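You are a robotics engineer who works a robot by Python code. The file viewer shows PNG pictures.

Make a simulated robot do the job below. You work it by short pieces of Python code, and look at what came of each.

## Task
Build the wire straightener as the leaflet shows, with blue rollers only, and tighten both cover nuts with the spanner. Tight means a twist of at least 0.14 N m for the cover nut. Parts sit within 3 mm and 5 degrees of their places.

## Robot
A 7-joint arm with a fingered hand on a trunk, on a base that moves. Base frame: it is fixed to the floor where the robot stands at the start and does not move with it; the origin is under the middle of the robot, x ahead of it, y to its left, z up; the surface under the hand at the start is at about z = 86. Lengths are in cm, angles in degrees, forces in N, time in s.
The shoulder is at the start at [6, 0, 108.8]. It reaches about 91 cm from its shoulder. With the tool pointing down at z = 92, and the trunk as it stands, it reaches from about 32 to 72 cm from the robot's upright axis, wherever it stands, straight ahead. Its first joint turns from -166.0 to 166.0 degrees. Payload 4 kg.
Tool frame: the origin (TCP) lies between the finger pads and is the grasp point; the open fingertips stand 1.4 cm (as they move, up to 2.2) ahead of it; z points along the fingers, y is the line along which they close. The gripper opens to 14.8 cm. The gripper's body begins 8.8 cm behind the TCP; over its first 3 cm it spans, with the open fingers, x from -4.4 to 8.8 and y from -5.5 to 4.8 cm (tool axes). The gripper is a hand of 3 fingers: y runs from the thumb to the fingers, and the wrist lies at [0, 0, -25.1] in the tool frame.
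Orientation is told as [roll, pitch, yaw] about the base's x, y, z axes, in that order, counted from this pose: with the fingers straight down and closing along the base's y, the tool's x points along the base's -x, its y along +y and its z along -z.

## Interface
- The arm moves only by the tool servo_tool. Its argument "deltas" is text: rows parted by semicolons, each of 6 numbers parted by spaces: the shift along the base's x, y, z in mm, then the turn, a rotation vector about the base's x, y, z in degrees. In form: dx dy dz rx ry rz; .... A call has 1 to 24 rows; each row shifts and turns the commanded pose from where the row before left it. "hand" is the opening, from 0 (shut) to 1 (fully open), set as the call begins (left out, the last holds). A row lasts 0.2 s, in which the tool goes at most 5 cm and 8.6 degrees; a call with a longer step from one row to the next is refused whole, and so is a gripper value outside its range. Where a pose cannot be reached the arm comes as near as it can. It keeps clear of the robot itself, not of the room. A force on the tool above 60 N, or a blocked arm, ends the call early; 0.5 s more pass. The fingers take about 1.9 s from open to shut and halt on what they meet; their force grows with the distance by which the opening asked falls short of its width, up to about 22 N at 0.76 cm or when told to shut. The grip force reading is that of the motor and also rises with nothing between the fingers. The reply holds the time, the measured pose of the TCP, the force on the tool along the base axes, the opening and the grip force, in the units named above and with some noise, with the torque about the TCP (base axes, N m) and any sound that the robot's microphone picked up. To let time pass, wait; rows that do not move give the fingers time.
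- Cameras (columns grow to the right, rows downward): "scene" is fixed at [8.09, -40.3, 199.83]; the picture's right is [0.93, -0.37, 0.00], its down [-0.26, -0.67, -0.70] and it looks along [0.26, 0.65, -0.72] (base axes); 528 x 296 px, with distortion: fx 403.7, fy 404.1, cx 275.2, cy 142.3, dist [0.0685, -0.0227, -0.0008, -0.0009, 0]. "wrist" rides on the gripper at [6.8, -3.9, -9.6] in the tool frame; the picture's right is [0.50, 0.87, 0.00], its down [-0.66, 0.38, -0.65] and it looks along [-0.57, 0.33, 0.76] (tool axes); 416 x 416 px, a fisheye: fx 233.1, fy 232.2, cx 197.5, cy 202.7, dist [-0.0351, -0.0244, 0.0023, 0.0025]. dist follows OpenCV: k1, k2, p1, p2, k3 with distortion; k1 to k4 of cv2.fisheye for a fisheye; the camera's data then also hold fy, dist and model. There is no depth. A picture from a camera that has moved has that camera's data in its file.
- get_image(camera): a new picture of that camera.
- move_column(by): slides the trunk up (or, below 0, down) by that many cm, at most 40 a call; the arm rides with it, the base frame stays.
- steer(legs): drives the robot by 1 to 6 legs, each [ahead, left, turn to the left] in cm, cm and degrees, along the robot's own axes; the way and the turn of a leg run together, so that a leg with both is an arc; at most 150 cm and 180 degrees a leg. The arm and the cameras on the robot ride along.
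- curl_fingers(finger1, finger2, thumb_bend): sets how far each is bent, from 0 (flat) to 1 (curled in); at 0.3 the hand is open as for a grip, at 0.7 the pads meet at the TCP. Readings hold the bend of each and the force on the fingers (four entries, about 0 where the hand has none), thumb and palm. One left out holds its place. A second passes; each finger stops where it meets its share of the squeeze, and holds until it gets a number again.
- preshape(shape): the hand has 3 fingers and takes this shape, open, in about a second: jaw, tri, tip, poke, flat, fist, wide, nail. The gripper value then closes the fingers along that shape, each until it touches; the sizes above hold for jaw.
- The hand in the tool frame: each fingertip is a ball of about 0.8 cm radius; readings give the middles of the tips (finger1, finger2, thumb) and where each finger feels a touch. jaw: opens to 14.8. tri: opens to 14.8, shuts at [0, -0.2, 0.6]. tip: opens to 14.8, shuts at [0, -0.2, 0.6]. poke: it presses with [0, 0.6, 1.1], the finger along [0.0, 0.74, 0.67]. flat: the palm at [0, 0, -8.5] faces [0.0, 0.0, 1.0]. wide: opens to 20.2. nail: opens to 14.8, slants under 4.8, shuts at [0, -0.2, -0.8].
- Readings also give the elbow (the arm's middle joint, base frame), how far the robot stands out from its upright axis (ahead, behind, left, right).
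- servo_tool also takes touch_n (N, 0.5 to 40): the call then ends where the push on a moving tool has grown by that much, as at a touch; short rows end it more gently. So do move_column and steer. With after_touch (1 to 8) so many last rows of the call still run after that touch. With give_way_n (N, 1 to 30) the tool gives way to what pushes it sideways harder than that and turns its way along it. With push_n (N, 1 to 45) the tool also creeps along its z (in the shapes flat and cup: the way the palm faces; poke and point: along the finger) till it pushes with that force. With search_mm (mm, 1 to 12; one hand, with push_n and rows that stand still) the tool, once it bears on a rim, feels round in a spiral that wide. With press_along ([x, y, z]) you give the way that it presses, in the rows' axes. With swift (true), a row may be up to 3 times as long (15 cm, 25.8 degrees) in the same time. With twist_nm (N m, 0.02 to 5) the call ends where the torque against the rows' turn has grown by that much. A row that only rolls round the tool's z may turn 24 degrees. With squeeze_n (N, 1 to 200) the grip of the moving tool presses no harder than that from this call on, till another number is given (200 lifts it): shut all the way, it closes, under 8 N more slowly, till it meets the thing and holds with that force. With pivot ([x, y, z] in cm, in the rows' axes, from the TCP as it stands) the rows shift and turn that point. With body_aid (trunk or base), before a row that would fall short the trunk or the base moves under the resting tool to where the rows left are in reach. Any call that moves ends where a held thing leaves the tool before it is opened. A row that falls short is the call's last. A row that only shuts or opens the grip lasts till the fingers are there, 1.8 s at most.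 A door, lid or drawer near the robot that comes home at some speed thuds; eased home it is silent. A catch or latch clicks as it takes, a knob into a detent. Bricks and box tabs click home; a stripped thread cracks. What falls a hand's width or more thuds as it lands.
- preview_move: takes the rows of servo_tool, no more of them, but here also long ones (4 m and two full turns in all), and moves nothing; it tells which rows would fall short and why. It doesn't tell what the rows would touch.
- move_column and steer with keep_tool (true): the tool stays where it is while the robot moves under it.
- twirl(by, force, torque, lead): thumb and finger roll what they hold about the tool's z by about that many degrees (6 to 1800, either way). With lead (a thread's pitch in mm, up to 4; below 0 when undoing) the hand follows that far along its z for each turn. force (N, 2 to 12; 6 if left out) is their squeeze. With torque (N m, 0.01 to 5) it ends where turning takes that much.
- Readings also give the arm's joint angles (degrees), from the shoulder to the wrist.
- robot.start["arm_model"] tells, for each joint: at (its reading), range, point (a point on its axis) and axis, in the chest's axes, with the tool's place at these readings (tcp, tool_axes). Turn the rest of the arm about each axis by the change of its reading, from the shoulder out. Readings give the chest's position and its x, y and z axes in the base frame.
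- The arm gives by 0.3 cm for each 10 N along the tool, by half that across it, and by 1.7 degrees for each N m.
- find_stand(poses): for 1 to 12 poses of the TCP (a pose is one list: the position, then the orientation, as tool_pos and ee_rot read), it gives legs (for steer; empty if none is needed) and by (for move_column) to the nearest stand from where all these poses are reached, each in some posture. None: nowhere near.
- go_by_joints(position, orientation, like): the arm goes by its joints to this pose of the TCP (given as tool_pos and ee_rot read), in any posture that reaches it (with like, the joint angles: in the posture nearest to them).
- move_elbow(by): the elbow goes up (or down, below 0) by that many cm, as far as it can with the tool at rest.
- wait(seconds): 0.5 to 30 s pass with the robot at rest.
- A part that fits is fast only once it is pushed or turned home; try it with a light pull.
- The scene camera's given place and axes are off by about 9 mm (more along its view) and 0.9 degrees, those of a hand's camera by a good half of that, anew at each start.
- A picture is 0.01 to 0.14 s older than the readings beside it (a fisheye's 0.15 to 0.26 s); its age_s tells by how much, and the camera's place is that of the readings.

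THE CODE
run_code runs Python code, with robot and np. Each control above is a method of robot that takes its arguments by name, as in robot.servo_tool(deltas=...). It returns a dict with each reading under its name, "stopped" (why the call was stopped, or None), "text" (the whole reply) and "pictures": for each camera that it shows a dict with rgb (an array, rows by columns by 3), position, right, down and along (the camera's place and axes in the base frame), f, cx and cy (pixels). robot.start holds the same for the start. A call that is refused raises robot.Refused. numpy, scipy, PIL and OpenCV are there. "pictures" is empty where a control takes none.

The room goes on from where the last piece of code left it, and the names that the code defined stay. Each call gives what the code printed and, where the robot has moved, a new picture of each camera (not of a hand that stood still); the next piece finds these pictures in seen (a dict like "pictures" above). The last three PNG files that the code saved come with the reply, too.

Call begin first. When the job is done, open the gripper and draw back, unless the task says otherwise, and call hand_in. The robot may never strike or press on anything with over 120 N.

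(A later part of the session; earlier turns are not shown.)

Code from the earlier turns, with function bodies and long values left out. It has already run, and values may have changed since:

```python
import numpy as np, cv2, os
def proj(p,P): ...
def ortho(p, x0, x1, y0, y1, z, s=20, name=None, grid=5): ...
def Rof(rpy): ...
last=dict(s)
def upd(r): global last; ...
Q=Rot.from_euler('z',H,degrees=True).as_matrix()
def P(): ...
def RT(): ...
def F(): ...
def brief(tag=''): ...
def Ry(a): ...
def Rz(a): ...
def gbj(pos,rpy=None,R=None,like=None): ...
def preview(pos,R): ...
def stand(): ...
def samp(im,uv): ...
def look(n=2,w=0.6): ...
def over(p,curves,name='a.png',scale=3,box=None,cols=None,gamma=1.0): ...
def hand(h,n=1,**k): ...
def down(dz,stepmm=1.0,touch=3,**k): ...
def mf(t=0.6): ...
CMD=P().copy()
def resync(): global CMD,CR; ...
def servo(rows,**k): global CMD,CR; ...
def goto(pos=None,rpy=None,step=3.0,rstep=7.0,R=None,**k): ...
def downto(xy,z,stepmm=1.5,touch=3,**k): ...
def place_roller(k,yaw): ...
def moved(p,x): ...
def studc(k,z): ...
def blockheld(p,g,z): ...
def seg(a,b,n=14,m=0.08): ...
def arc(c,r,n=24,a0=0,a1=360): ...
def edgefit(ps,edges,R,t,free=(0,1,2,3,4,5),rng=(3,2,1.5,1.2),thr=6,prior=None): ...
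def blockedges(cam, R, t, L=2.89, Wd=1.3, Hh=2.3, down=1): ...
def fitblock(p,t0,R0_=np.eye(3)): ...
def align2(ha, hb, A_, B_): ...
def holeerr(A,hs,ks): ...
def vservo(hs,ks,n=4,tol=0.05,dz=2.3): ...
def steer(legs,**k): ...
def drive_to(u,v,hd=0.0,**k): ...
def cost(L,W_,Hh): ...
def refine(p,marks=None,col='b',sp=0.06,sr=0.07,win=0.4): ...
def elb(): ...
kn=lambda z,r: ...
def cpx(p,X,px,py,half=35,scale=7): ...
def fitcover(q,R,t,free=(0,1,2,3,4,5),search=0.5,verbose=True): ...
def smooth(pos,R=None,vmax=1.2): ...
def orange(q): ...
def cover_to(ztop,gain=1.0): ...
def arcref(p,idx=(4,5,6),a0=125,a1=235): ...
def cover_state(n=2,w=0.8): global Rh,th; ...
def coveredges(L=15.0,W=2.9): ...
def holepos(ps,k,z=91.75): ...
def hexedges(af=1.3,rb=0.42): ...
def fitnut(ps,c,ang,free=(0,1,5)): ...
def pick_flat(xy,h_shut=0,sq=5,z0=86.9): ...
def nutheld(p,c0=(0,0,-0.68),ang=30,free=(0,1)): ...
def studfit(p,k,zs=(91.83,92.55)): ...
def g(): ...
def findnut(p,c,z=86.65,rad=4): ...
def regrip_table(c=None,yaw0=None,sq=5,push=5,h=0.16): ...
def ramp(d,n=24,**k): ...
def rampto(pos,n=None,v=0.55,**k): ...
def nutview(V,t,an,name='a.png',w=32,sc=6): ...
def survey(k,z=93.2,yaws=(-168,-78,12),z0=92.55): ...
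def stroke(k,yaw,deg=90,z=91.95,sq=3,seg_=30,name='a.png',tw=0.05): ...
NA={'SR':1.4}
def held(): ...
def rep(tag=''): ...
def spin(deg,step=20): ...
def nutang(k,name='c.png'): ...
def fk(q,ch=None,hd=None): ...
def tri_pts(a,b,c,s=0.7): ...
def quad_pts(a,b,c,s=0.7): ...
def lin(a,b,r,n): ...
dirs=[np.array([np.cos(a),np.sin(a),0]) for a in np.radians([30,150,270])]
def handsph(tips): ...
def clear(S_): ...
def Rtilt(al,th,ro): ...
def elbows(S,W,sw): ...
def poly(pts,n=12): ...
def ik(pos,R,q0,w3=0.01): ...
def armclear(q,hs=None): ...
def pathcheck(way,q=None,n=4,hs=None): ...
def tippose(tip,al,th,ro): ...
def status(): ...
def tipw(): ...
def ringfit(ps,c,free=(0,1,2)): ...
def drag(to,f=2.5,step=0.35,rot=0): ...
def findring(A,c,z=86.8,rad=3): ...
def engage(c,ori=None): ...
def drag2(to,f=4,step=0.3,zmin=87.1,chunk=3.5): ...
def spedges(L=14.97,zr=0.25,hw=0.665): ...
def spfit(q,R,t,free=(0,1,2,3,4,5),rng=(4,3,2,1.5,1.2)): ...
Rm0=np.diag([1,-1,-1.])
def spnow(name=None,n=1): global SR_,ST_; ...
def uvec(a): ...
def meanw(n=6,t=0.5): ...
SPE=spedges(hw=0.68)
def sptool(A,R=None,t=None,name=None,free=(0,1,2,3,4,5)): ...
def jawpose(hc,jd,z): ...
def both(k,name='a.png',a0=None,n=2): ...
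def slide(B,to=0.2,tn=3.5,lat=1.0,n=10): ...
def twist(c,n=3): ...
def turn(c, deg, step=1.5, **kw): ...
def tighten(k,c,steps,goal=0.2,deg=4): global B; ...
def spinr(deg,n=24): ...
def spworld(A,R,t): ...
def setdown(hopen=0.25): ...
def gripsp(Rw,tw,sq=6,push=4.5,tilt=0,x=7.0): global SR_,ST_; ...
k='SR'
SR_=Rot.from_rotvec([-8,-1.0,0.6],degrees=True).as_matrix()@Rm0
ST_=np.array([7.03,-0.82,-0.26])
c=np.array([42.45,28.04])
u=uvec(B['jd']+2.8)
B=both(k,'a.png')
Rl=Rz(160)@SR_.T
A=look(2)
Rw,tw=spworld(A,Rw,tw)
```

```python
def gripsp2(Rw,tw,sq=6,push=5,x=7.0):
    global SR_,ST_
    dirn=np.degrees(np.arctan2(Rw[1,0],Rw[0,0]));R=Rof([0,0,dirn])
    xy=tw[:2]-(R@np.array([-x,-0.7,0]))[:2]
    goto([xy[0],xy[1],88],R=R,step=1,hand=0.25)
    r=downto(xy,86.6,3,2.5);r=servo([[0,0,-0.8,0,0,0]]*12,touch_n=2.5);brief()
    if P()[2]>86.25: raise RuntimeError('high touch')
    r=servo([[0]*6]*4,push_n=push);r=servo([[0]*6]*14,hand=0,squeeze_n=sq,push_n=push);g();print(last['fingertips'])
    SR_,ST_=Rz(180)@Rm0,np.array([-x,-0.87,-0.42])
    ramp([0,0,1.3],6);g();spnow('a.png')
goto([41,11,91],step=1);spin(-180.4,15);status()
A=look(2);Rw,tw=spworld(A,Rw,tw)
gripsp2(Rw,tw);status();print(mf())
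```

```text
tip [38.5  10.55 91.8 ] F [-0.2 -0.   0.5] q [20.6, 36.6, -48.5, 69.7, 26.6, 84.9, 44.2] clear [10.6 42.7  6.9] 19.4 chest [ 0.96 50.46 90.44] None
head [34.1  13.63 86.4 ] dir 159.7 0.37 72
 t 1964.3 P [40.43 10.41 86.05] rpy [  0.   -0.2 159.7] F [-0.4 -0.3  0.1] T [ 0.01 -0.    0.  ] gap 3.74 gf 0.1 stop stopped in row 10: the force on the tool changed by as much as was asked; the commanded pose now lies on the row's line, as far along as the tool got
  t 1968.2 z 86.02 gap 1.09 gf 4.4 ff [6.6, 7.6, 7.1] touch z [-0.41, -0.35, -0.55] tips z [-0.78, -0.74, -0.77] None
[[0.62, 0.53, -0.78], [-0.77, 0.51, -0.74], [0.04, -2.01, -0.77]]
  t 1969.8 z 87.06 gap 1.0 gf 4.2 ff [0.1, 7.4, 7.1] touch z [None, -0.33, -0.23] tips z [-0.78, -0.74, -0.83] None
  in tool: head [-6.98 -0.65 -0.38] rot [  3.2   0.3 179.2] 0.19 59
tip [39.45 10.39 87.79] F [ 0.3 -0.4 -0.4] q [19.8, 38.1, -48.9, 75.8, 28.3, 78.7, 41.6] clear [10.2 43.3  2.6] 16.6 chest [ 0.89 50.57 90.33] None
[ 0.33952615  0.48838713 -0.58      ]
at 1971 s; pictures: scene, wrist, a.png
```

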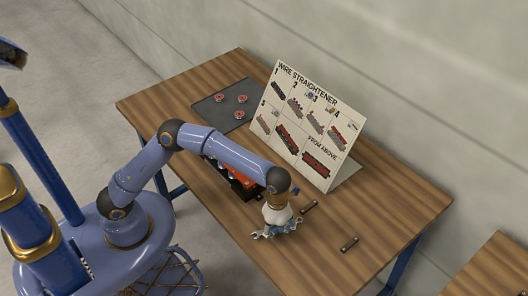

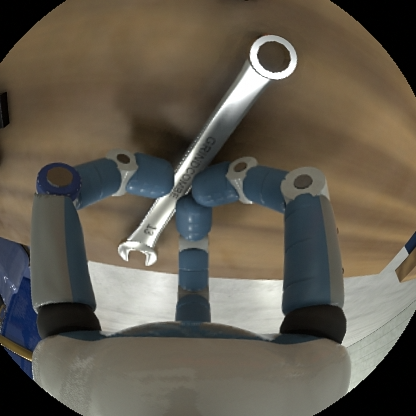

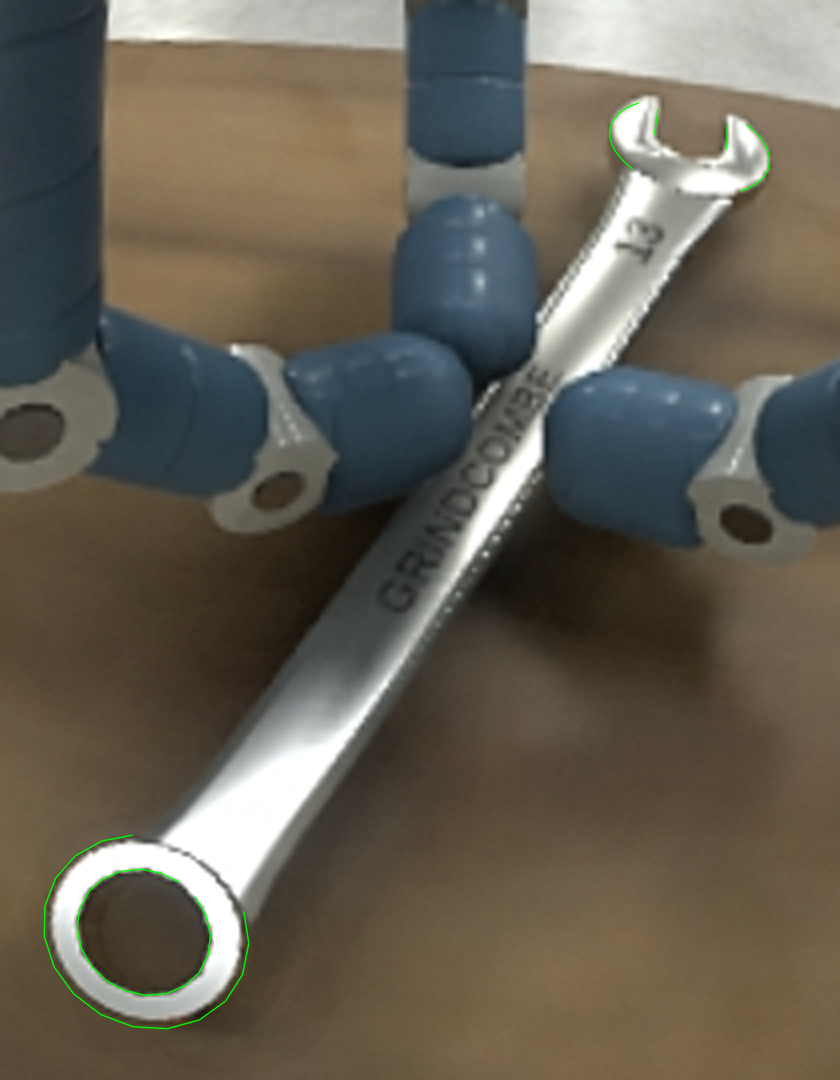

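```python
r=rampto([43,13,89.8],v=0.8);r=spinr(110.3,22);g();status()
for w_ in ([54.5,17,93.3],[55,50,93.3],[46,68,91.5],[46,80,88.5]):
    if r['stopped']:break
    r=rampto(w_,v=1.25);g()
status();print(elb());spnow()
```

```text
t 1977.9 z 89.75 gap 0.99 gf 5.5 ff [0.0, 7.6, 7.3] touch z [None, -0.24, -0.22] tips z [-0.78, -0.74, -0.83] None
tip [43.7  12.22 90.49] F [ 0.2 -0.7 -0.7] q [28.3, 31.4, -26.9, 72.9, 13.8, 78.9, -55.2] clear [ 6.9 45.3  5.2] 18.6 chest [ 0.89 50.57 90.32] None
  t 1981.3 z 93.14 gap 0.97 gf 5.3 ff [0.0, 7.7, 7.9] touch z [None, -0.3, -0.25] tips z [-0.78, -0.79, -0.83] None
  t 1990.2 z 93.2 gap 0.97 gf 5.4 ff [0.0, 7.7, 8.0] touch z [None, -0.3, -0.24] tips z [-0.78, -0.79, -0.83] None
  t 1996.3 z 91.54 gap 0.96 gf 4.6 ff [0.0, 8.1, 9.0] touch z [None, -0.26, -0.26] tips z [-0.78, -0.81, -0.83] None
  t 1999.7 z 88.37 gap 0.96 gf 4.5 ff [0.1, 7.9, 8.8] touch z [None, -0.25, -0.18] tips z [-0.78, -0.81, -0.83] None
tip [46.68 79.47 89.18] F [ 0.5 -0.1 -1.4] q [-44.8, 24.5, -9.9, 83.1, 4.3, 72.9, 33.8] clear [ 5.2 42.4  4. ] 22.8 chest [ 0.9  50.6  90.36] None
[ 19.7  61.9 119.6]
  in tool: head [-6.98 -0.58 -0.46] rot [  2.5   4.  178.6] 0.19 61
at 2000 s; pictures: scene, wrist
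```

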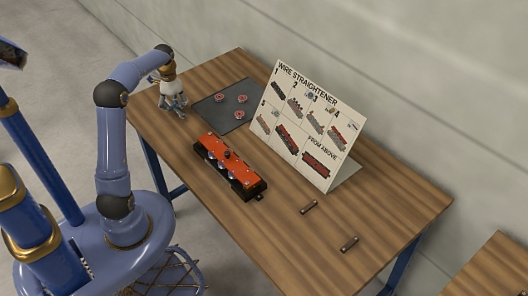

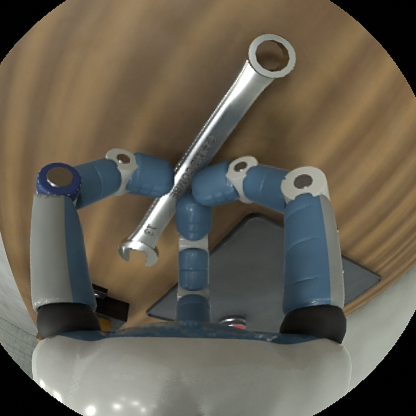

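```python
r=rampto([48,89,88.3],v=1.0);r=rampto([58,89,88.3],v=1.0);g()
drive_to(1.5,64.5,0,keep_tool=True);g()
drive_to(9,64.8,0,keep_tool=True);g()
drive_to(13.3,64.8,0,keep_tool=True,touch_n=8);g();status()
NAILS=np.vstack([handsph(np.array(last['fingertips']))[:22]]+[lin(d_*4.2+[0,0,-8.5],d_*5.3+[0,0,-3.2],1.3,4) for d_ in dirs]+[lin(d_*5.3+[0,0,-3.2],d_*2.5+[0,0,-1.2],0.9,3) for d_ in dirs])
Rn=Rof([0,0,-90]);Rt9=Ry(-11)@Rn;print(Rt9[:,2])
way=[(np.array([72,89,88.3]),Rn),(np.array([86,88,88.5]),Ry(-22)@Rn),(np.array([86,74,88]),Ry(-14)@Rn),(np.array([86,62,86.5]),Rt9)]
pathcheck(way,n=2,hs=NAILS)
```

```text
(resync [-1.96 -0.04 -0.06] [ 0.1 -0.1 -0.1] )
  t 2006.3 z 88.24 gap 0.96 gf 4.1 ff [0.0, 7.3, 7.6] touch z [None, -0.26, -0.22] tips z [-0.78, -0.81, -0.83] None
stand (array([ 0.59, 51.51]), -0.7, array([ 0.96, 51.19, 90.48])) None
  t 2007.4 z 88.2 gap 0.96 gf 5.1 ff [0.0, 7.3, 7.5] touch z [None, -0.33, -0.17] tips z [-0.78, -0.81, -0.83] None
stand (array([ 0.93, 51.51]), -0.6, array([ 0.95, 51.26, 90.61])) None
  t 2008.5 z 88.0 gap 0.96 gf 4.8 ff [0.0, 7.4, 7.5] touch z [None, -0.27, -0.19] tips z [-0.78, -0.81, -0.83] None
stand (array([ 1.2 , 51.36]), -0.6, array([ 1.03, 51.39, 90.54])) None
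  t 2009.2 z 88.22 gap 0.96 gf 4.7 ff [0.0, 7.2, 7.6] touch z [None, -0.36, -0.22] tips z [-0.78, -0.81, -0.83] None
tip [56.64 88.38 89.03] F [-0.5 -0.5 -0.4] q [-38.3, 69.2, -9.7, 1.3, 9.6, 109.7, 37.4] clear [ 8.  32.3  4. ] 10.2 chest [ 1.03 51.39 90.54] None
[ 0.190809    0.         -0.98162718]
[64.1 89.  88.3] [-34.  65.   0.  13.  -0.  94.  33.] 3.29 [ 5.  27.3  1.6] 9.9
[72.  89.  88.3] [-31.  66.   0.  13.  -0.  82.  30.] 6.9 [ 3.7 22.2  0.6] 8.1
-
[79.  88.5 88.4] [-29.  68.   0.  13.  -6.  69.  29.] 7.73 [ 3.5 16.5  0. ] 7.0
[86.  88.  88.5] [-28.  71.   0.  13. -11.  54.  28.] 8.82 [ 3.2 11.2 -1.3] 5.5
-
[86.  81.  88.2] [-23.  70.   1.  13.  -8.  60.  23.] 7.91 [-0.8 10.5 -0.9] 3.7
[86. 74. 88.] [-18.  69.   1.  13.  -5.  65.  17.] 7.42 [-0.9 10.1 -0.7] 2.3
-
[86.  68.  87.2] [-13.  69.   1.  13.  -4.  68.  13.] 6.79 [-0.8  9.6 -1. ] 1.5
[86.  62.  86.5] [-9. 69.  1. 13. -2. 70.  8.] 6.43 [-0.5  9.4 -1.5] 1.3
-
at 2009 s; pictures: scene, wrist
```

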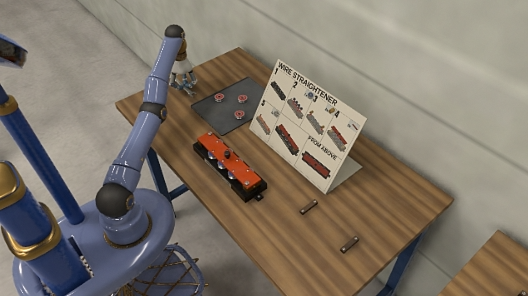

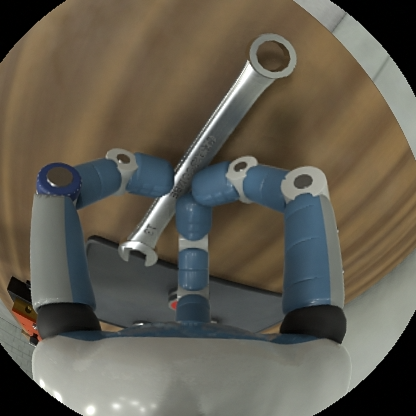

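```python
resync();CR=Rn
r=rampto([48.5,86,88.8],v=0.6);g();status();print(elb())
drive_to(1.5,64.5,0,keep_tool=True);g();status()
drive_to(9,64.8,0,keep_tool=True);g();status()
```

```text
(resync [ 7.72  3.08 -0.48] [-0.1  0.2  0.1] )
  t 2010.1 z 88.32 gap 0.96 gf 5.0 ff [0.0, 7.3, 7.6] touch z [None, -0.28, -0.25] tips z [-0.78, -0.81, -0.83] None
tip [56.68 88.45 89.13] F [-0.6 -0.2 -0.1] q [-38.4, 69.2, -9.7, 1.1, 9.6, 109.9, 37.5] clear [ 8.1 32.3  4.1] 10.3 chest [ 1.05 51.4  90.54] None
[33.4 70.7 99.4]
stand (array([ 1.27, 51.66]), -0.8, array([ 1.14, 51.7 , 90.52])) None
  t 2011.0 z 88.34 gap 0.96 gf 5.2 ff [0.1, 7.3, 7.6] touch z [None, -0.31, -0.2] tips z [-0.78, -0.81, -0.83] None
tip [56.72 88.48 89.15] F [ 0.3 -0.1 -0.7] q [-38.4, 68.4, -9.8, 2.8, 9.5, 109.6, 37.1] clear [ 8. 32.  4.] 10.4 chest [ 1.14 51.7  90.52] None
stand (array([ 1.31, 51.76]), -0.9, array([ 1.16, 51.74, 90.64])) None
  t 2011.7 z 88.44 gap 0.96 gf 5.3 ff [0.0, 7.3, 7.6] touch z [None, -0.33, -0.12] tips z [-0.78, -0.81, -0.83] None
tip [56.51 88.5  89.25] F [ 0.3 -0.8 -1. ] q [-38.2, 68.8, -9.7, 1.7, 9.5, 110.2, 37.2] clear [ 8.  32.   4.3] 10.3 chest [ 1.16 51.74 90.64] None
at 2012 s; pictures: scene, wrist
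```

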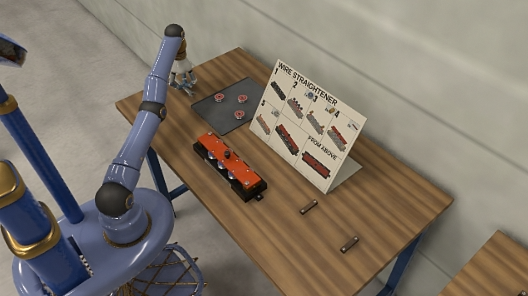

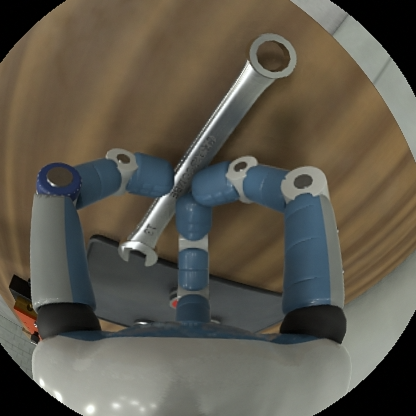

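```python
print(last['text'][-300:])
upd(robot.move_column(by=7));resync();g();status()
preview([50,86,95.5],Rn)
try:
    r=upd(robot.move_elbow(by=8));resync();print(r['text'][-200:]);g();status();print(elb())
except robot.Refused as e: print(e)
```

```text
2]
elbow: [9.77, 77.96, 99.4]
trunk travel left (down, up): [-34.1, 24.9]
robot x, y, heading: [-14.92, 49.58, 17.3]
stands out: [60.1, 33.0, 47.5, 32.0]
chest position: [-15.06, 49.51, 90.64]
chest axes: [[0.9536, 0.3012, -0.0001], [-0.3012, 0.9536, -0.0001], [0.0001, 0.0001, 1.0]]
cut short: leg 1
  t 2013.1 z 95.32 gap 0.96 gf 4.9 ff [0.0, 7.3, 7.6] touch z [None, -0.36, -0.18] tips z [-0.78, -0.81, -0.83] None
tip [56.74 88.47 96.13] F [ 0.2 -0.7 -1.4] q [-38.2, 69.1, -8.5, 1.4, 8.3, 110.2, 37.2] clear [12.9 32.  11.1] 13.9 chest [ 1.09 51.7  97.63] None
would fall short: row 1 (row 1: joint 4 at its end (1 is at the shoulder); short by 6.9 cm and 1.0 degrees; another posture of the arm reaches the last pose; with body_aid the robot looks for a place from which the rows are in reach)
fingertips at the last pose, as now bent (base frame): [[20.8, 98.1, 96.5], [21.1, 96.9, 96.5], [18.7, 96.7, 96.5]]
x, y, heading: [-14.92, 49.58, 17.3]
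stands out: [60.1, 33.0, 47.6, 32.0]
chest position: [-15.17, 49.47, 97.63]
chest axes: [[0.9535, 0.3013, -0.0001], [-0.3013, 0.9535, -0.0003], [0.0, 0.0003, 1.0]]
  t 2015.5 z 95.42 gap 0.94 gf 5.5 ff [0.0, 6.4, 5.3] touch z [None, -0.25, -0.18] tips z [-0.81, -0.81, -0.83] None
tip [56.46 88.62 96.23] F [ 0.2  0.9 -0.2] q [-39.2, 70.3, -122.7, 2.4, 121.7, 111.7, 36.2] clear [13.  32.1 11.2] 15.5 chest [ 1.04 51.73 97.63] None
[ 33.4  68.8 110.9]
at 2015 s; pictures: scene, wrist
```

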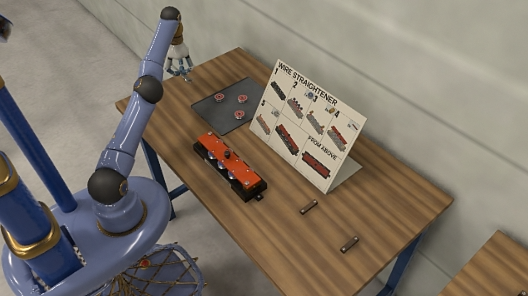

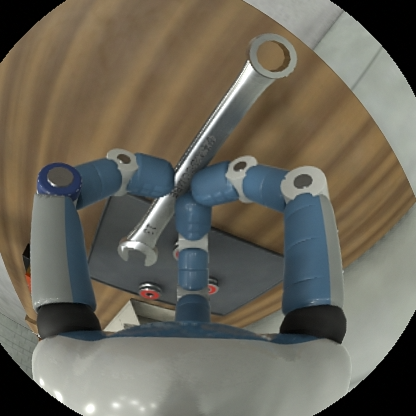

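```python
upd(robot.move_column(by=-8.2));resync();g()
r=upd(robot.move_column(by=float(86.12-P()[2]),touch_n=2.5));resync();brief()
Rw=RT()@SR_;tw=P()+RT()@ST_;dirn=np.degrees(np.arctan2(Rw[1,0],Rw[0,0]));Rw,tw=Rz(dirn)@Ry(0.9),np.r_[tw[:2],86.4]
hand(0.25,4);g()
upd(robot.move_column(by=12));resync();status()
q,e=ik(np.array([50,84,99.]),Rn,np.array([-35,35,0,60,0,85,35.]));print(q.round(1),e)
gbj([50,84,99.],R=Rn,like=q);resync();status();print(elb())
A=look(2);Rw,tw=spworld(A,Rw,tw);over(A,[x[0]@Rw.T+tw for x in SPE],'a.png',2);
```

```text
t 2017.0 z 87.4 gap 0.74 gf 5.4 ff [6.5, 6.6, 6.8] touch z [-0.24, -0.26, -0.11] tips z [-0.81, -0.81, -0.79] None
 t 2018.6 P [56.19 89.2  86.16] rpy [ -0.7  -0.5 -89.9] F [1.2 0.5 0.8] T [0.   0.07 0.  ] gap 0.75 gf 5.3 stop the force on the tool changed by as much as was asked; the commanded pose is now the measured one
  t 2020.4 z 86.12 gap 3.48 gf 0.0 ff [0.1, 0.1, 0.0] touch z [] tips z [-0.76, -0.78, -0.86] None
tip [57.47 86.96 98.92] F [-0.   0.3  0.1] q [-39.0, 70.4, -125.4, 2.1, 124.6, 111.5, 36.4] clear [15.1 32.  13.8] 17.5 chest [  1.13  51.64 100.31] None
[-38.   32.9   0.   68.1   0.   79.1  37.1] 1.9518245148396054e-13
tip [51.26 81.66 99.77] F [-0.2  0.5 -0.2] q [-37.5, 32.6, 0.2, 68.5, -0.1, 78.9, 37.0] clear [14.3 38.3 14.7] 26.2 chest [  1.14  51.64 100.29] None
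[ 24.2  64.7 126.6]
head [55.42 82.19 86.4 ] dir -89.3 0.2 51
at 2026 s; pictures: scene, wrist, a.png
```

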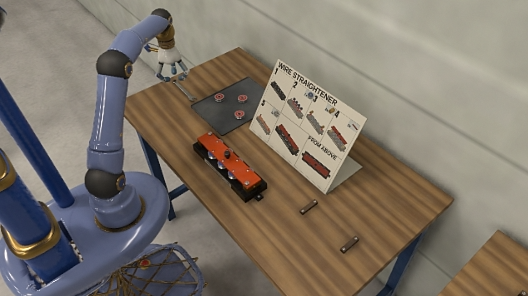

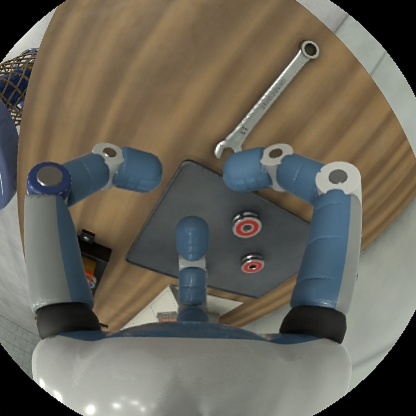

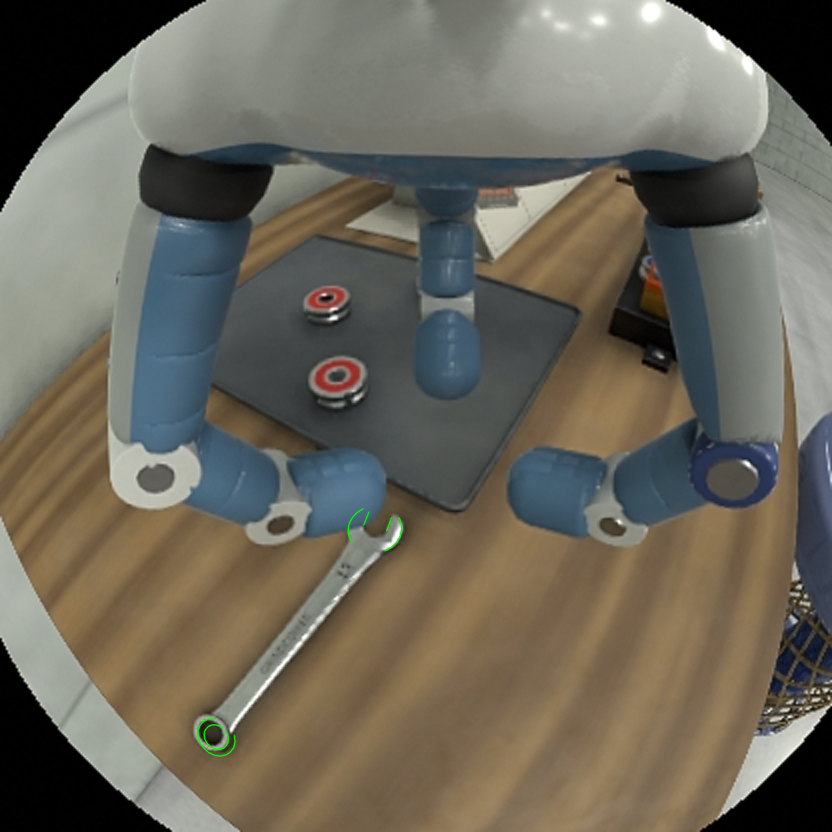

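```python
goto([44,70,107],R=Rn,step=3)
drive_to(1.2,64.5,0)
upd(robot.move_column(by=float(90.3-stand()[2][2])));resync()
drive_to(9,64.8,0);drive_to(13.4,64.8,0,touch_n=8);status();brief()
way=[(np.array([56,89,88.3]),Rn),(np.array([72,89,88.3]),Ry(-4)@Rn),(np.array([86,87,88.5]),Ry(-30)@Rn),(np.array([86,74,88]),Ry(-22)@Rn),(np.array([86,63,86.7]),Ry(-17)@Rn)]
pathcheck(way,n=2,hs=NAILS)
```

```text
stand (array([ 0.84, 64.72]), 0.1, array([  0.97,  64.68, 100.26])) None
stand (array([ 9.03, 64.75]), 0.1, array([ 9.2 , 64.83, 90.39])) None
stand (array([13.79, 65.11]), 0.0, array([13.32, 64.95, 90.35])) None
tip [57.4  81.49 97.79] F [-0.8  0.1  0. ] q [-29.2, 8.8, -2.4, 89.5, 0.4, 81.8, 26.0] clear [11.9 32.4 12.7] 15.7 chest [13.32 64.95 90.35] None
 t 2034.7 P [56.07 83.79 97.01] rpy [ -0.1  -0.  -89.3] F [-0.8  0.1  0. ] T [-0.02  0.01 -0.02] gap 3.53 gf 0.1 stop None
[56.  86.4 92.7] [-30.  12.  -0.  93.   0.  75.  30.] 0.0 [ 8.4 32.4  7. ] 15.6
[56.  89.  88.3] [-33.  15.   0.  96.  -0.  68.  33.] 0.0 [ 6.4 32.4  2.6] 15.4
-
[64.  89.  88.3] [-29.  26.  -0.  81.  -1.  72.  29.] 0.0 [ 6.4 24.8  2.5] 14.3
[72.  89.  88.3] [-25.  38.  -0.  60.  -2.  78.  26.] 0.0 [ 6.5 17.2  2.4] 12.7
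-
[79.  88.  88.4] [-24.  41.  -0.  58.  -7.  66.  26.] 0.0 [ 6.2 12.1  1.9] 12.2
[86.  87.  88.5] [-22.  44.  -0.  56. -14.  53.  28.] 0.0 [7.  6.  1.3] 11.6
-
[86.  80.5 88.2] [-16.  42.  -0.  58.  -8.  55.  19.] 0.0 [1.7 5.7 1.3] 10.8
[86. 74. 88.] [-9. 43. -0. 56. -4. 59. 10.] 0.0 [0.9 5.4 1.3] 9.7
-
[86.  68.5 87.4] [-3. 44. -0. 55. -1. 62.  4.] 0.0 [0.4 5.3 0.7] 8.8
[86.  63.  86.7] [ 2. 46. -0. 51.  1. 66. -2.] 0.0 [0.  5.1 0.2] 5.7
-
at 2035 s; pictures: scene, wrist
```

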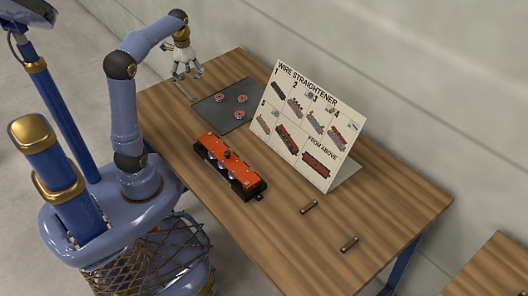

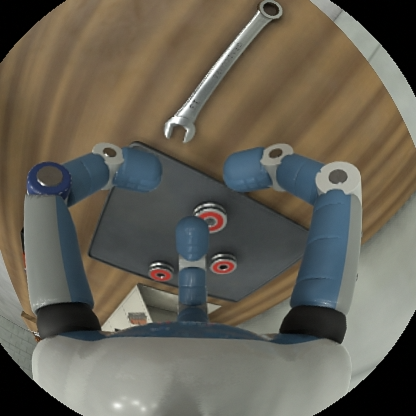

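```python
way=[(np.array([72,89,88.3]),Ry(-4)@Rn),(np.array([86.5,88,88.8]),Ry(-27)@Rn),(np.array([87,74,88.6]),Ry(-18)@Rn),(np.array([87,63,88]),Ry(-15)@Rn),(np.array([87,63,86.8]),Ry(-14)@Rn)]
pathcheck(way,n=1,hs=NAILS)
goto([56.1,89.2,90],R=Rn,step=2,hand=0.25);A=look(2);Rw,tw=spworld(A,Rw,tw);over(A,[x[0]@Rw.T+tw for x in SPE],'b.png',2)
gripsp2(Rw,tw);status()
```

```text
[72.  89.  88.3] [-25.  38.  -0.  60.  -2.  78.  26.] 0.0 [ 6.5 17.2  2.4] 12.7
-
[86.5 88.  88.8] [-22.  49.  -0.  45. -11.  62.  26.] 0.0 [8.  5.3 1.8] 11.0
-
[87.  74.  88.6] [-9. 50. -0. 40. -3. 72.  9.] 0.0 [2.  4.2 2.1] 8.2
-
[87. 63. 88.] [ 2. 53. -0. 36.  0. 76. -2.] 0.0 [1.6 4.  1.6] 5.7
-
[87.  63.  86.8] [ 2. 54.  0. 36.  0. 76. -2.] 0.0 [0.5 3.9 0.5] 5.4
-
head [55.42 82.1  86.4 ] dir -90.8 0.37 63
 t 2042.5 P [56.09 88.99 86.11] rpy [  0.    0.2 -90.9] F [ 0.9 -0.4  1.2] T [0.03 0.01 0.  ] gap 3.51 gf 0.0 stop stopped in row 11: the force on the tool changed by as much as was asked; the commanded pose now lies on the row's line, as far along as the tool got
  t 2046.5 z 85.91 gap 1.13 gf 4.9 ff [7.1, 6.5, 7.3] touch z [-0.41, -0.38, -0.45] tips z [-0.75, -0.77, -0.85] None
[[0.67, 0.5, -0.75], [-0.72, 0.43, -0.77], [-0.05, -2.0, -0.85]]
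  t 2048.6 z 87.11 gap 1.03 gf 5.3 ff [5.7, 5.3, 6.5] touch z [-0.25, -0.31, -0.22] tips z [-0.75, -0.77, -0.79] None
  in tool: head [-6.89 -0.59 -0.5 ] rot [ -0.6   2.4 179.1] 0.15 56
tip [56.58 88.35 87.88] F [-0.9  0.3 -0.5] q [-33.2, 16.1, 0.2, 97.4, 0.0, 66.4, 34.2] clear [ 7.4 32.3  2.8] 15.3 chest [13.34 64.94 90.35] None
at 2049 s; pictures: scene, wrist, b.png, a.png
```

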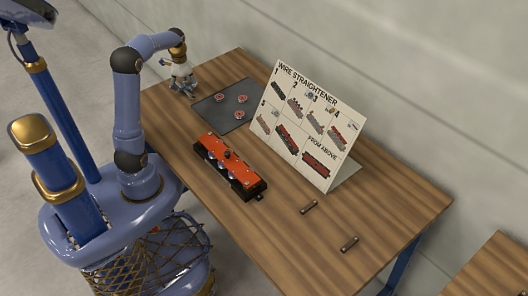

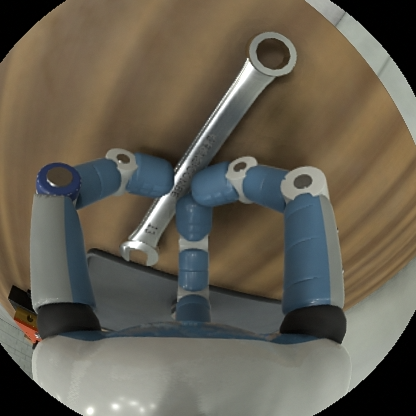

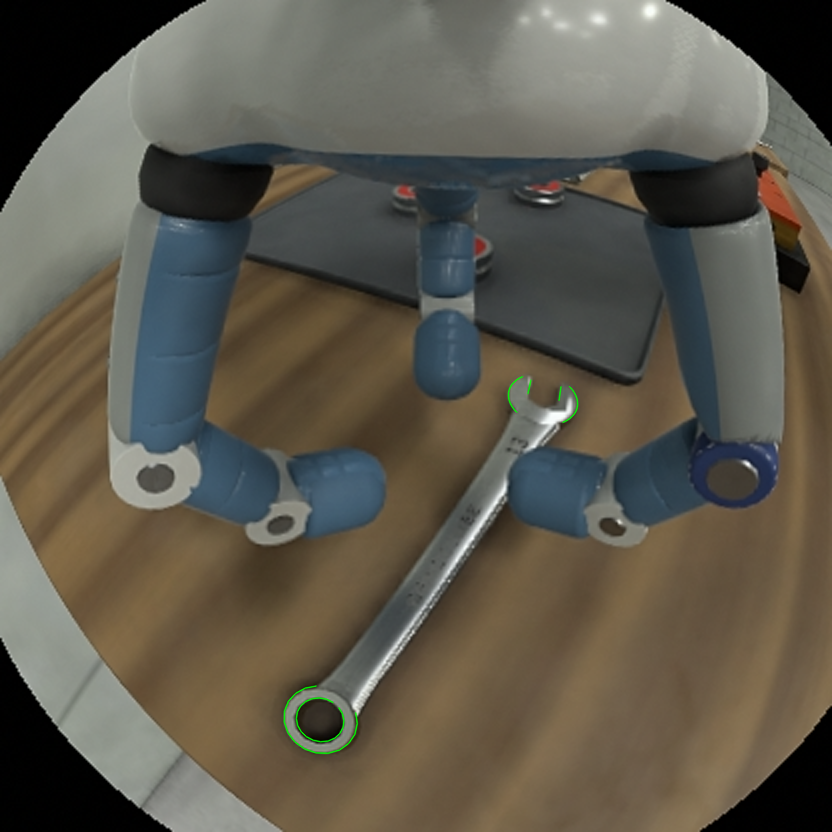

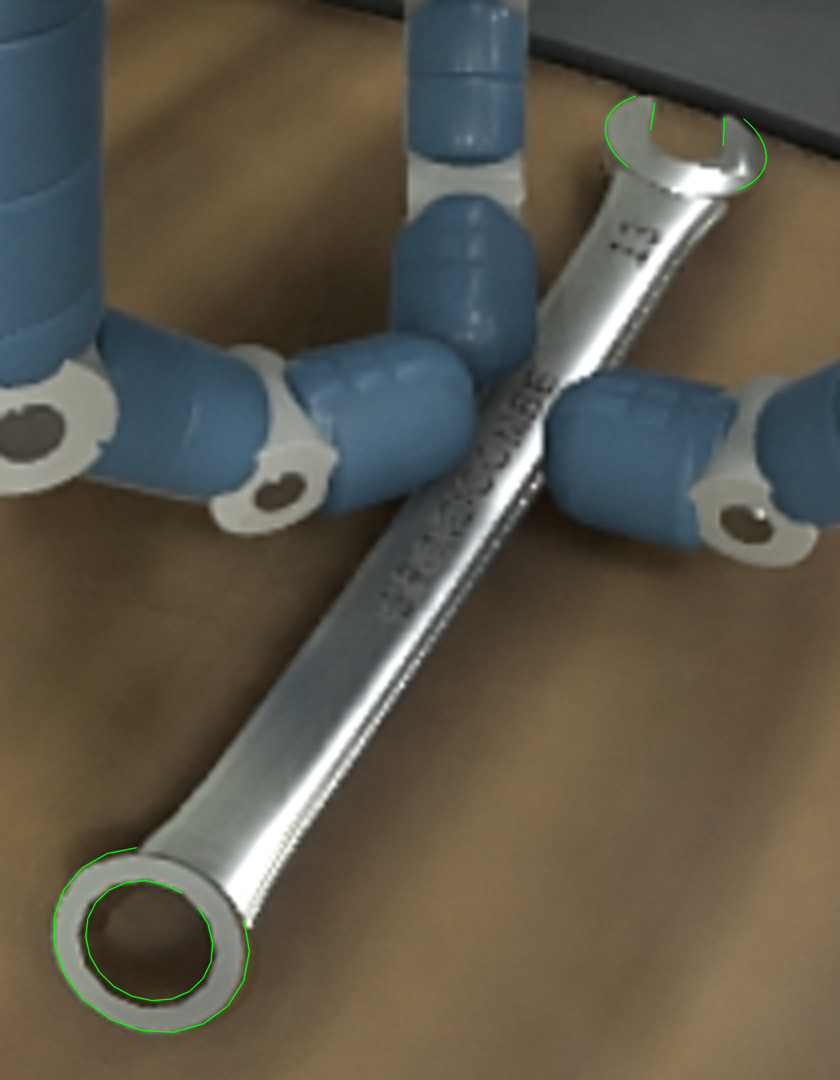

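```python
def st2(): print('P',P().round(2),'F',F().round(1),'q',last['joint angles'],'clear',*armclear(last['joint angles'],NAILS),'gap',last['finger_gap'],last['stopped'])
r=ramp([0,-0.5,1.3],5)
for p_,R_ in way[:4]:
    r=smooth(p_,R_);st2()
    if r['stopped'] or last['joint angles'][3]<25:break
else:
    r=goto([87,63,86.3],R=Ry(-14.5)@Rn,step=0.12,touch_n=2.2);st2()
A=look(2);ortho(A,78,95,48,80,86.7,28,'a.png',2);
```

```text
P [72.03 88.86 88.27] F [-0.2  0.1 -1. ] q [-26.1, 38.1, -1.5, 60.7, -0.8, 77.5, 24.8] clear [ 6.4 17.3  2.4] 12.8 gap 1.0 None
P [86.53 87.98 88.7 ] F [ 0.5 -0.1 -0.3] q [-24.7, 49.6, -5.6, 44.1, -6.6, 61.7, 24.0] clear [8.  5.2 1.7] 11.3 gap 1.0 None
P [87.08 73.82 88.42] F [ 0.6  0.4 -0.3] q [-9.2, 50.6, -1.8, 39.7, -1.3, 72.0, 8.3] clear [2.  4.1 2. ] 8.2 gap 0.99 None
P [87.   62.95 87.91] F [ 0.4 -0.1 -0.4] q [1.5, 52.5, -0.7, 36.6, 0.9, 76.2, -1.6] clear [1.5 4.  1.5] 5.8 gap 0.99 None
STOP stopped in row 7: the force on the tool changed by as much as was asked; the commanded pos
P [87.02 62.8  87.32] F [ 0.4 -0.3  0.2] q [1.6, 52.8, -0.7, 37.0, 0.9, 75.5, -1.7] clear [1.  3.9 1. ] 5.7 gap 0.96 stopped in row 7: the force on the tool changed by as much as was asked; the commanded pose now lies on the row's line, as far along as the tool got
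at 2069 s; pictures: scene, wrist, a.png
```

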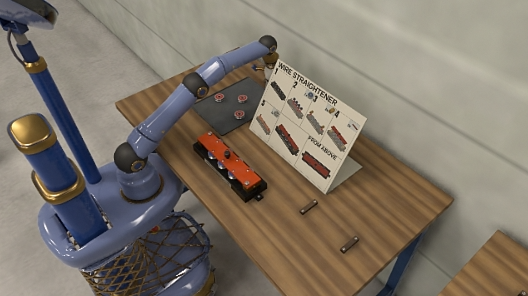

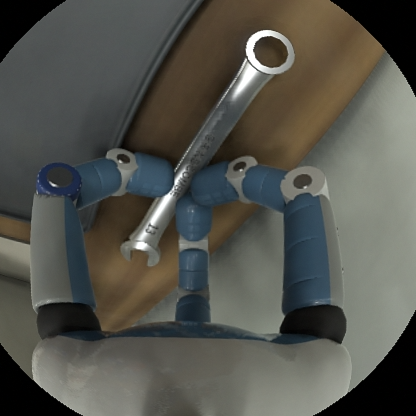

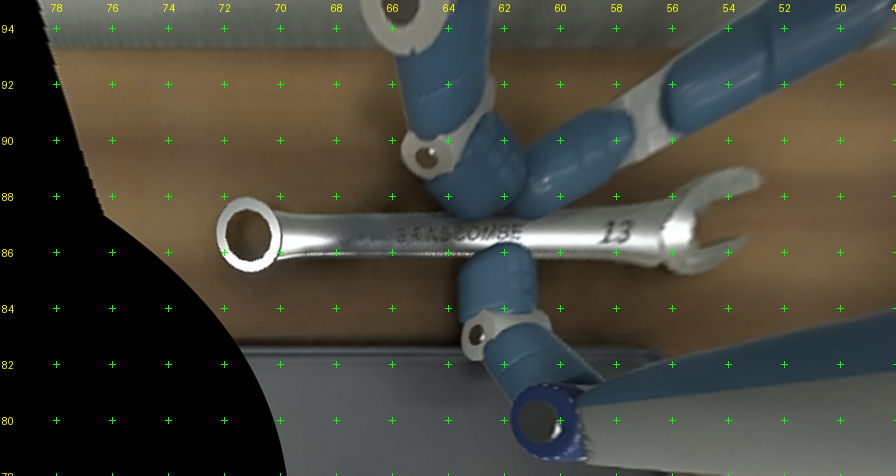

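```python
r=down(0.6,1.0,3.0);st2();print(mf().round(2))
hand(0.17,4);g();st2()
smooth([85,64,91.5],Ry(-18)@Rn);st2()
A=look(2);Rw,tw=spworld(A,Rz(-90)@Ry(0.9),np.array([86.3,55.9,86.4]));ortho(A,78,95,48,80,86.6,28,'a.png',2);
```

```text
P [87.   63.01 87.36] F [ 0.6  0.3 -0.2] q [1.6, 52.5, -0.7, 37.5, 0.9, 75.3, -1.7] clear [1. 4. 1.] 5.7 gap 0.94 stopped in row 4: the force on the tool changed by as much as was asked; the commanded pose now lies on the row's line, as far along as the tool got
[ 0.15 -0.05  0.61]
  t 2072.9 z 87.39 gap 2.5 gf 0.0 ff [0.0, 0.0, 3.2] touch z [None, None, -0.65] tips z [-0.79, -0.75, -0.78] None
P [86.95 63.09 87.39] F [ 1.  -0.9  2.7] q [1.5, 52.7, -0.7, 37.2, 0.9, 75.5, -1.6] clear [1.  4.  0.9] 5.7 gap 2.5 None
P [85.   63.99 91.31] F [-0.6  0.5 -0.7] q [0.8, 42.6, -0.5, 49.4, 1.0, 70.1, -1.4] clear [4.2 6.2 4.8] 6.8 gap 2.6 None
head [86.79 56.01 86.4 ] dir -89.9 0.18 71
at 2075 s; pictures: scene, wrist, a.png
```

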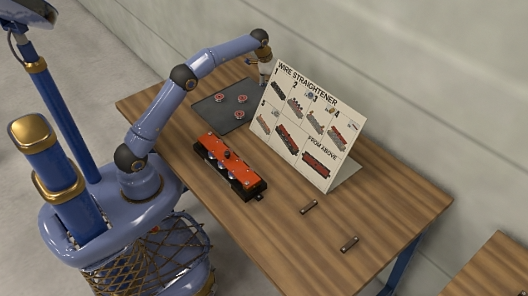

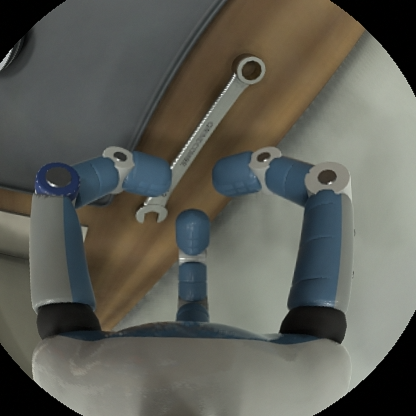

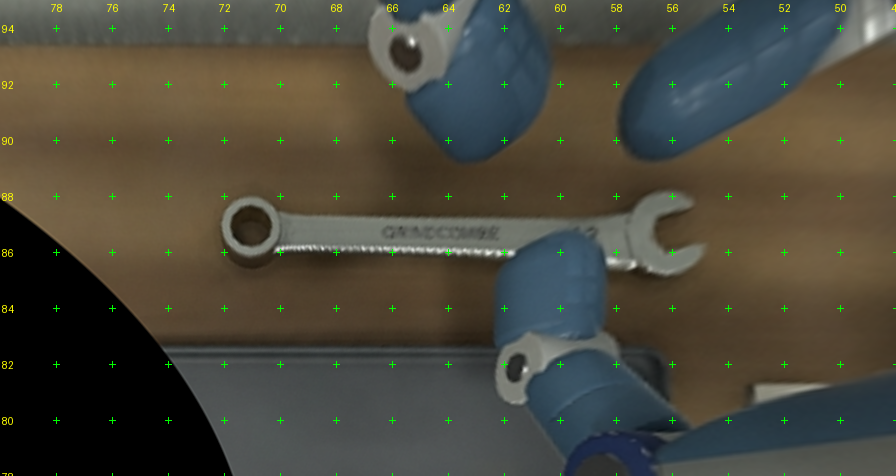

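```python
goto([72,70,99],R=Rn,step=2,rstep=4);upd(robot.preshape(shape='flat'));upd(robot.wait(seconds=1.5));resync();FLAT=np.array(last['fingertips']);print(FLAT);status()
for ori in ((-50,45,135),(-55,48,130),(-60,50,128)):
    print(ori);q=np.array([-15,45,0,55,-50,80,-150.])
    for tip in ([86.8,71,87.4],[86.8,61,87.4],[86.5,52,87.4]):
        p_,R_=tippose(tip,*ori);q,e=ik(p_,R_,q);print(tip,q.round(0),round(e,2),*armclear(q),round((R_@(FLAT[0]-FLAT[1]))[2],2))
```

```text
[[ 1.24  1.2   1.49]
 [-1.52  0.83  1.45]
 [ 0.    3.44 -1.14]]
tip [73.04 68.38 97.42] F [ 0.2  0.9 -0.6] q [-5.4, 32.7, -0.1, 50.9, 0.3, 96.5, 5.3] clear [12.1 16.3 14.6] 11.3 chest [13.34 64.94 90.35] None
(-50, 45, 135)
[86.8, 71, 87.4] [ -19.   46.    0.   57.  -46.   66. -140.] 0.0 [2.3 5.  2.4] 10.8 1.17
[86.8, 61, 87.4] [  -9.   40.   -0.   67.  -47.   56. -144.] 0.0 [2.3 5.  2.4] 10.2 1.17
[86.5, 52, 87.4] [  -0.   38.   -0.   71.  -46.   49. -150.] 0.0 [2.3 5.3 2.4] 7.8 1.17
(-55, 48, 130)
[86.8, 71, 87.4] [ -20.   49.    0.   53.  -49.   71. -141.] 0.0 [2.2 4.8 2.1] 10.6 1.37
[86.8, 61, 87.4] [ -11.   43.   -0.   64.  -51.   61. -143.] 0.0 [2.2 4.8 2.1] 9.9 1.37
[86.5, 52, 87.4] [  -2.   40.   -0.   69.  -51.   53. -147.] 0.0 [2.1 5.1 2.1] 9.3 1.37
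(-60, 50, 128)
[86.8, 71, 87.4] [ -21.   54.    0.   45.  -51.   78. -140.] 0.0 [2.3 4.7 2. ] 10.3 1.47
[86.8, 61, 87.4] [ -12.   46.   -0.   59.  -53.   67. -141.] 0.0 [2.2 4.7 2. ] 9.6 1.47
[86.5, 52, 87.4] [  -4.   43.   -0.   66.  -54.   58. -144.] 0.0 [2.1 5.  2. ] 8.9 1.47
at 2080 s; pictures: scene, wrist
```

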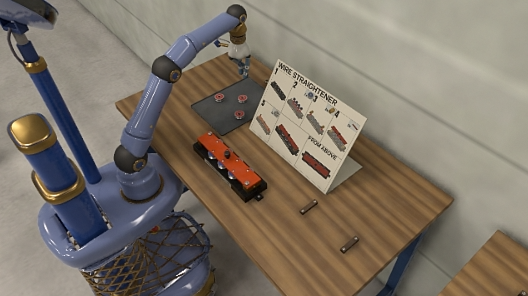

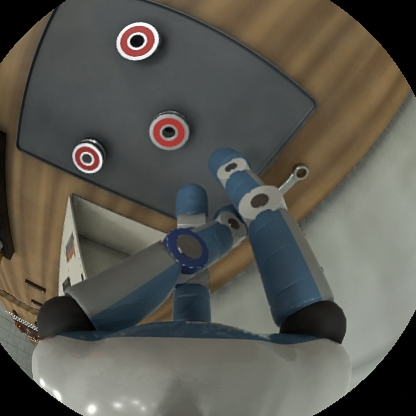

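```python
ORIA=(-57,48,120)
goto([68,72,99],R=Rn,step=2);spin(155,15);status()
way=[tippose([80,72,95],*ORIA),tippose([86,73,90],*ORIA)]
pathcheck(way,n=3)
for p_,R_ in way: goto(p_,R=R_,step=1.5,rstep=5);status()
def sphead(A,ring,phi0=0):
    # heading of the shank: 0 = along -v, + = towards +u
    best=None;s=np.arange(6,12.6,0.25);w=np.array([-0.35,0,0.35]);o=np.array([-1.5,-1.25,1.25,1.5])
    def val(X):
        im=samp(A['rgb'],proj(A,X));return im[...,2]-0.8*np.abs(im[...,0]-im[...,2])
    for ph in np.arange(phi0-16,phi0+16.1,0.5):
        e=np.array([np.sin(np.radians(ph)),-np.cos(np.radians(ph)),0]);n=np.array([-e[1],e[0],0])
        for off in (-0.3,-0.15,0,0.15,0.3):
            c=np.r_[ring[:2],86.5]+off*n+s[:,None]*e
            sc=val(c[:,None]+w[None,:,None]*n).mean()-val(c[:,None]+o[None,:,None]*n).mean()
            if best is None or sc>best[0]: best=(sc,ph,off)
    sc,ph,off=best;d=np.radians(ph)+off/9.3
    Rw=Rz(np.degrees(d)-90)@Ry(0.9);tw=np.r_[ring[:2]+14.97*np.array([np.sin(d),-np.cos(d)]),86.4]
    R2,t2,e,n=edgefit(A,SPE[:4],Rw,tw,free=(0,1),rng=(5,3,2,1.5),thr=12)
    v=t2[:2]-ring[:2];return np.degrees(np.arctan2(v[0],-v[1])),t2,np.linalg.norm(v),sc
A=look(2);c,sc_=findring(A,[86.8,71],rad=2.5);print(c,sc_,sphead(A,c));ortho(A,78,95,48,80,86.6,28,'a.png',2);
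```

```text
tip [67.73 73.78 97.6 ] F [-0.7  0.8 -0.1] q [8.3, 25.0, 26.2, 65.4, -10.5, 91.8, -139.7] clear [10.7 20.6 14.8] 12.5 chest [13.34 64.94 90.35] None
[71.9 72.  98.4] [ -15.   29.    0.   60.  -16.   89. -149.] 0.0 [12.1 17.8 13.2] 12.9
[76.  72.  97.9] [ -20.   33.   -0.   60.  -32.   84. -150.] 0.0 [10.9 14.6 11.5] 12.8
[80.  71.9 97.3] [ -24.   36.   -0.   63.  -49.   78. -149.] 0.0 [ 9.1 11.2  9.7] 12.8
-
[82.  72.2 95.6] [ -24.   41.    0.   57.  -49.   77. -150.] 0.0 [7.5 9.2 8.1] 12.1
[84.  72.6 93.9] [ -23.   46.    0.   51.  -48.   78. -151.] 0.0 [5.8 7.2 6.4] 11.5
[86.  72.9 92.3] [ -23.   52.    0.   43.  -48.   79. -153.] 0.0 [4.3 5.2 4.7] 10.8
-
tip [79.91 71.96 94.82] F [ 0.4 -0.3 -0.5] q [-15.3, 37.0, 16.1, 62.6, -58.2, 82.3, -145.8] clear [ 9.1 11.3  9.7] 11.9 chest [13.34 64.94 90.35] None
tip [85.99 73.22 89.9 ] F [ 0.3 -0.9  0.3] q [-17.3, 52.6, 14.6, 42.8, -59.7, 83.0, -150.4] clear [4.3 5.2 4.8] 9.9 chest [13.33 64.94 90.35] None
[86.825 71.075] 59.20348796651554 (np.float64(-0.07293611072780967), array([86.80587197, 56.04877018, 86.4       ]), np.float64(15.026241991942591), np.float64(104.78188988713492))
at 2088 s; pictures: scene, wrist, a.png
```

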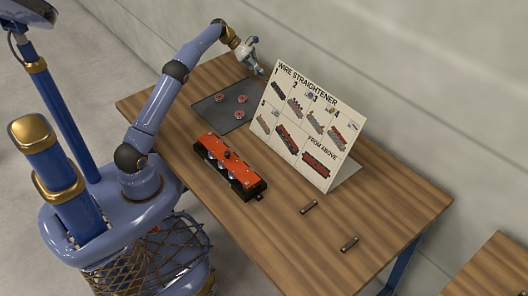

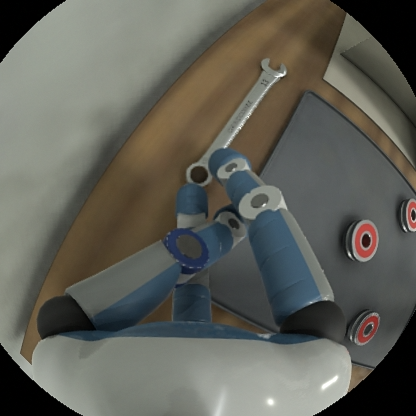

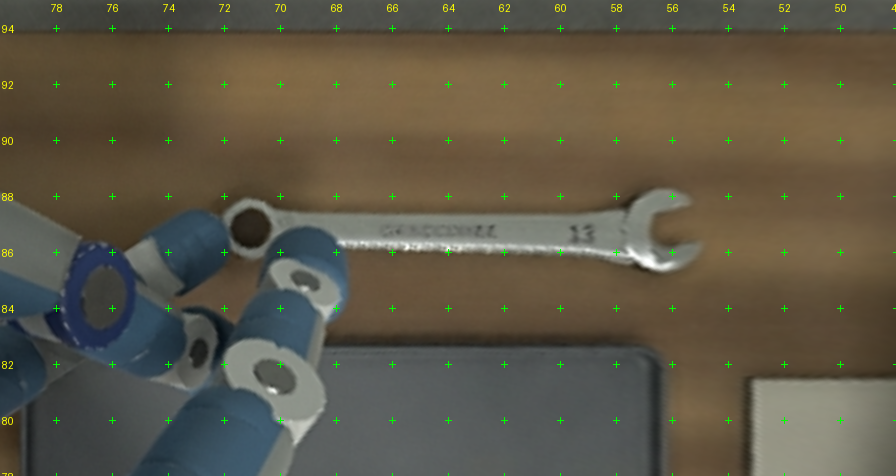

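```python
def evec(ph): return np.array([np.sin(np.radians(ph)),-np.cos(np.radians(ph))])
def pushto(vend,step=2.2,f=3.5,ph=0,umin=85.2,umax=88):
    for it in range(14):
        A=look(1,0.5);tp=tipw();ph,hd_,L,sc=sphead(A,tp,np.clip(ph,-8,8))
        print('tip',tp.round(2),'head',hd_[:2].round(2),'phi',round(ph,1),'L',round(L,2),'sc',round(sc),'F',F().round(1),'clr',*armclear(last['joint angles']))
        if abs(L-15)>0.9 or abs(ph)>14 or sc<25: print('check');break
        ring=hd_[:2]-14.97*evec(ph)
        if ring[1]<vend+0.3:break
        s=min(step,ring[1]-vend);Qa=ring+11*evec(ph);phd=np.clip(-np.degrees((Qa[0]-86.5)/14),-5,5)
        tgt=Qa+s*evec(ph)-11*evec(phd+0.25*(ph-phd));tgt[0]=np.clip(tgt[0],umin,umax);d=tgt-ring;n=max(3,int(np.linalg.norm(d)/0.3))
        fz=(Q.T@np.array(last['mean force']))[2]
        if fz<f-1.5: down(0.4,0.7,max(1.0,f-fz-1))
        r=servo([[d[0]*10/n,d[1]*10/n,0,0,0,0]]*n,push_n=f,press_along=[0,0,-1])
        if r['stopped']: print(r['stopped']);break
    return A
engage(c,ORIA)
A=pushto(55);ortho(A,78,95,34,66,86.6,28,'a.png',2);
```

```text
tip [86.61 70.86 87.72] F [-0.4  0.3  1.3] q [-14.9, 52.1, 13.9, 48.2, -60.0, 78.4, -147.9] clear [2.2 4.6 2.3] 9.5 chest [13.33 64.95 90.35] stopped in row 9: the force on the tool changed by as much as was asked; the commanded pose now lies on the row's line, as far along as the tool got
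tip [86.61 70.88 87.73] head [86.73 55.84] phi 0.5 L 15.04 sc 102 F [ 0.1 -0.   1.5] clr [2.2 4.6 2.3] 9.5
tip [86.68 68.94 87.77] head [86.78 54.  ] phi 0.4 L 14.94 sc 111 F [ 0.6 -1.4  3.1] clr [2.5 4.3 2.5] 9.3
numpy/_core/fromnumeric.py:3860: RuntimeWarning: Mean of empty slice.
  return _methods._mean(a, axis=axis, dtype=dtype,
numpy/_core/_methods.py:144: RuntimeWarning: invalid value encountered in scalar divide
  ret = ret.dtype.type(ret / rcount)
tip [87.01 66.45 87.54] head [85.92 51.52] phi -4.2 L 14.97 sc 98 F [-0.3 -0.1  2.8] clr [2.5 4.1 2.4] 9.1
tip [86.05 64.48 87.35] head [86.35 49.51] phi 1.2 L 14.97 sc 61 F [ 1.5 -1.5  7.1] clr [1.6 5.  1.9] 9.3
tip [86.22 62.21 87.55] head [85.56 47.26] phi -2.5 L 14.97 sc 46 F [-0.1  1.7  4.8] clr [2.  5.1 2.3] 9.2
tip [85.41 60.04 87.29] head [86.74 45.13] phi 5.1 L 14.97 sc 21 F [-0.3 -0.7  0.1] clr [1.6 5.9 2.2] 9.4
check
at 2109 s; pictures: scene, wrist, a.png
```

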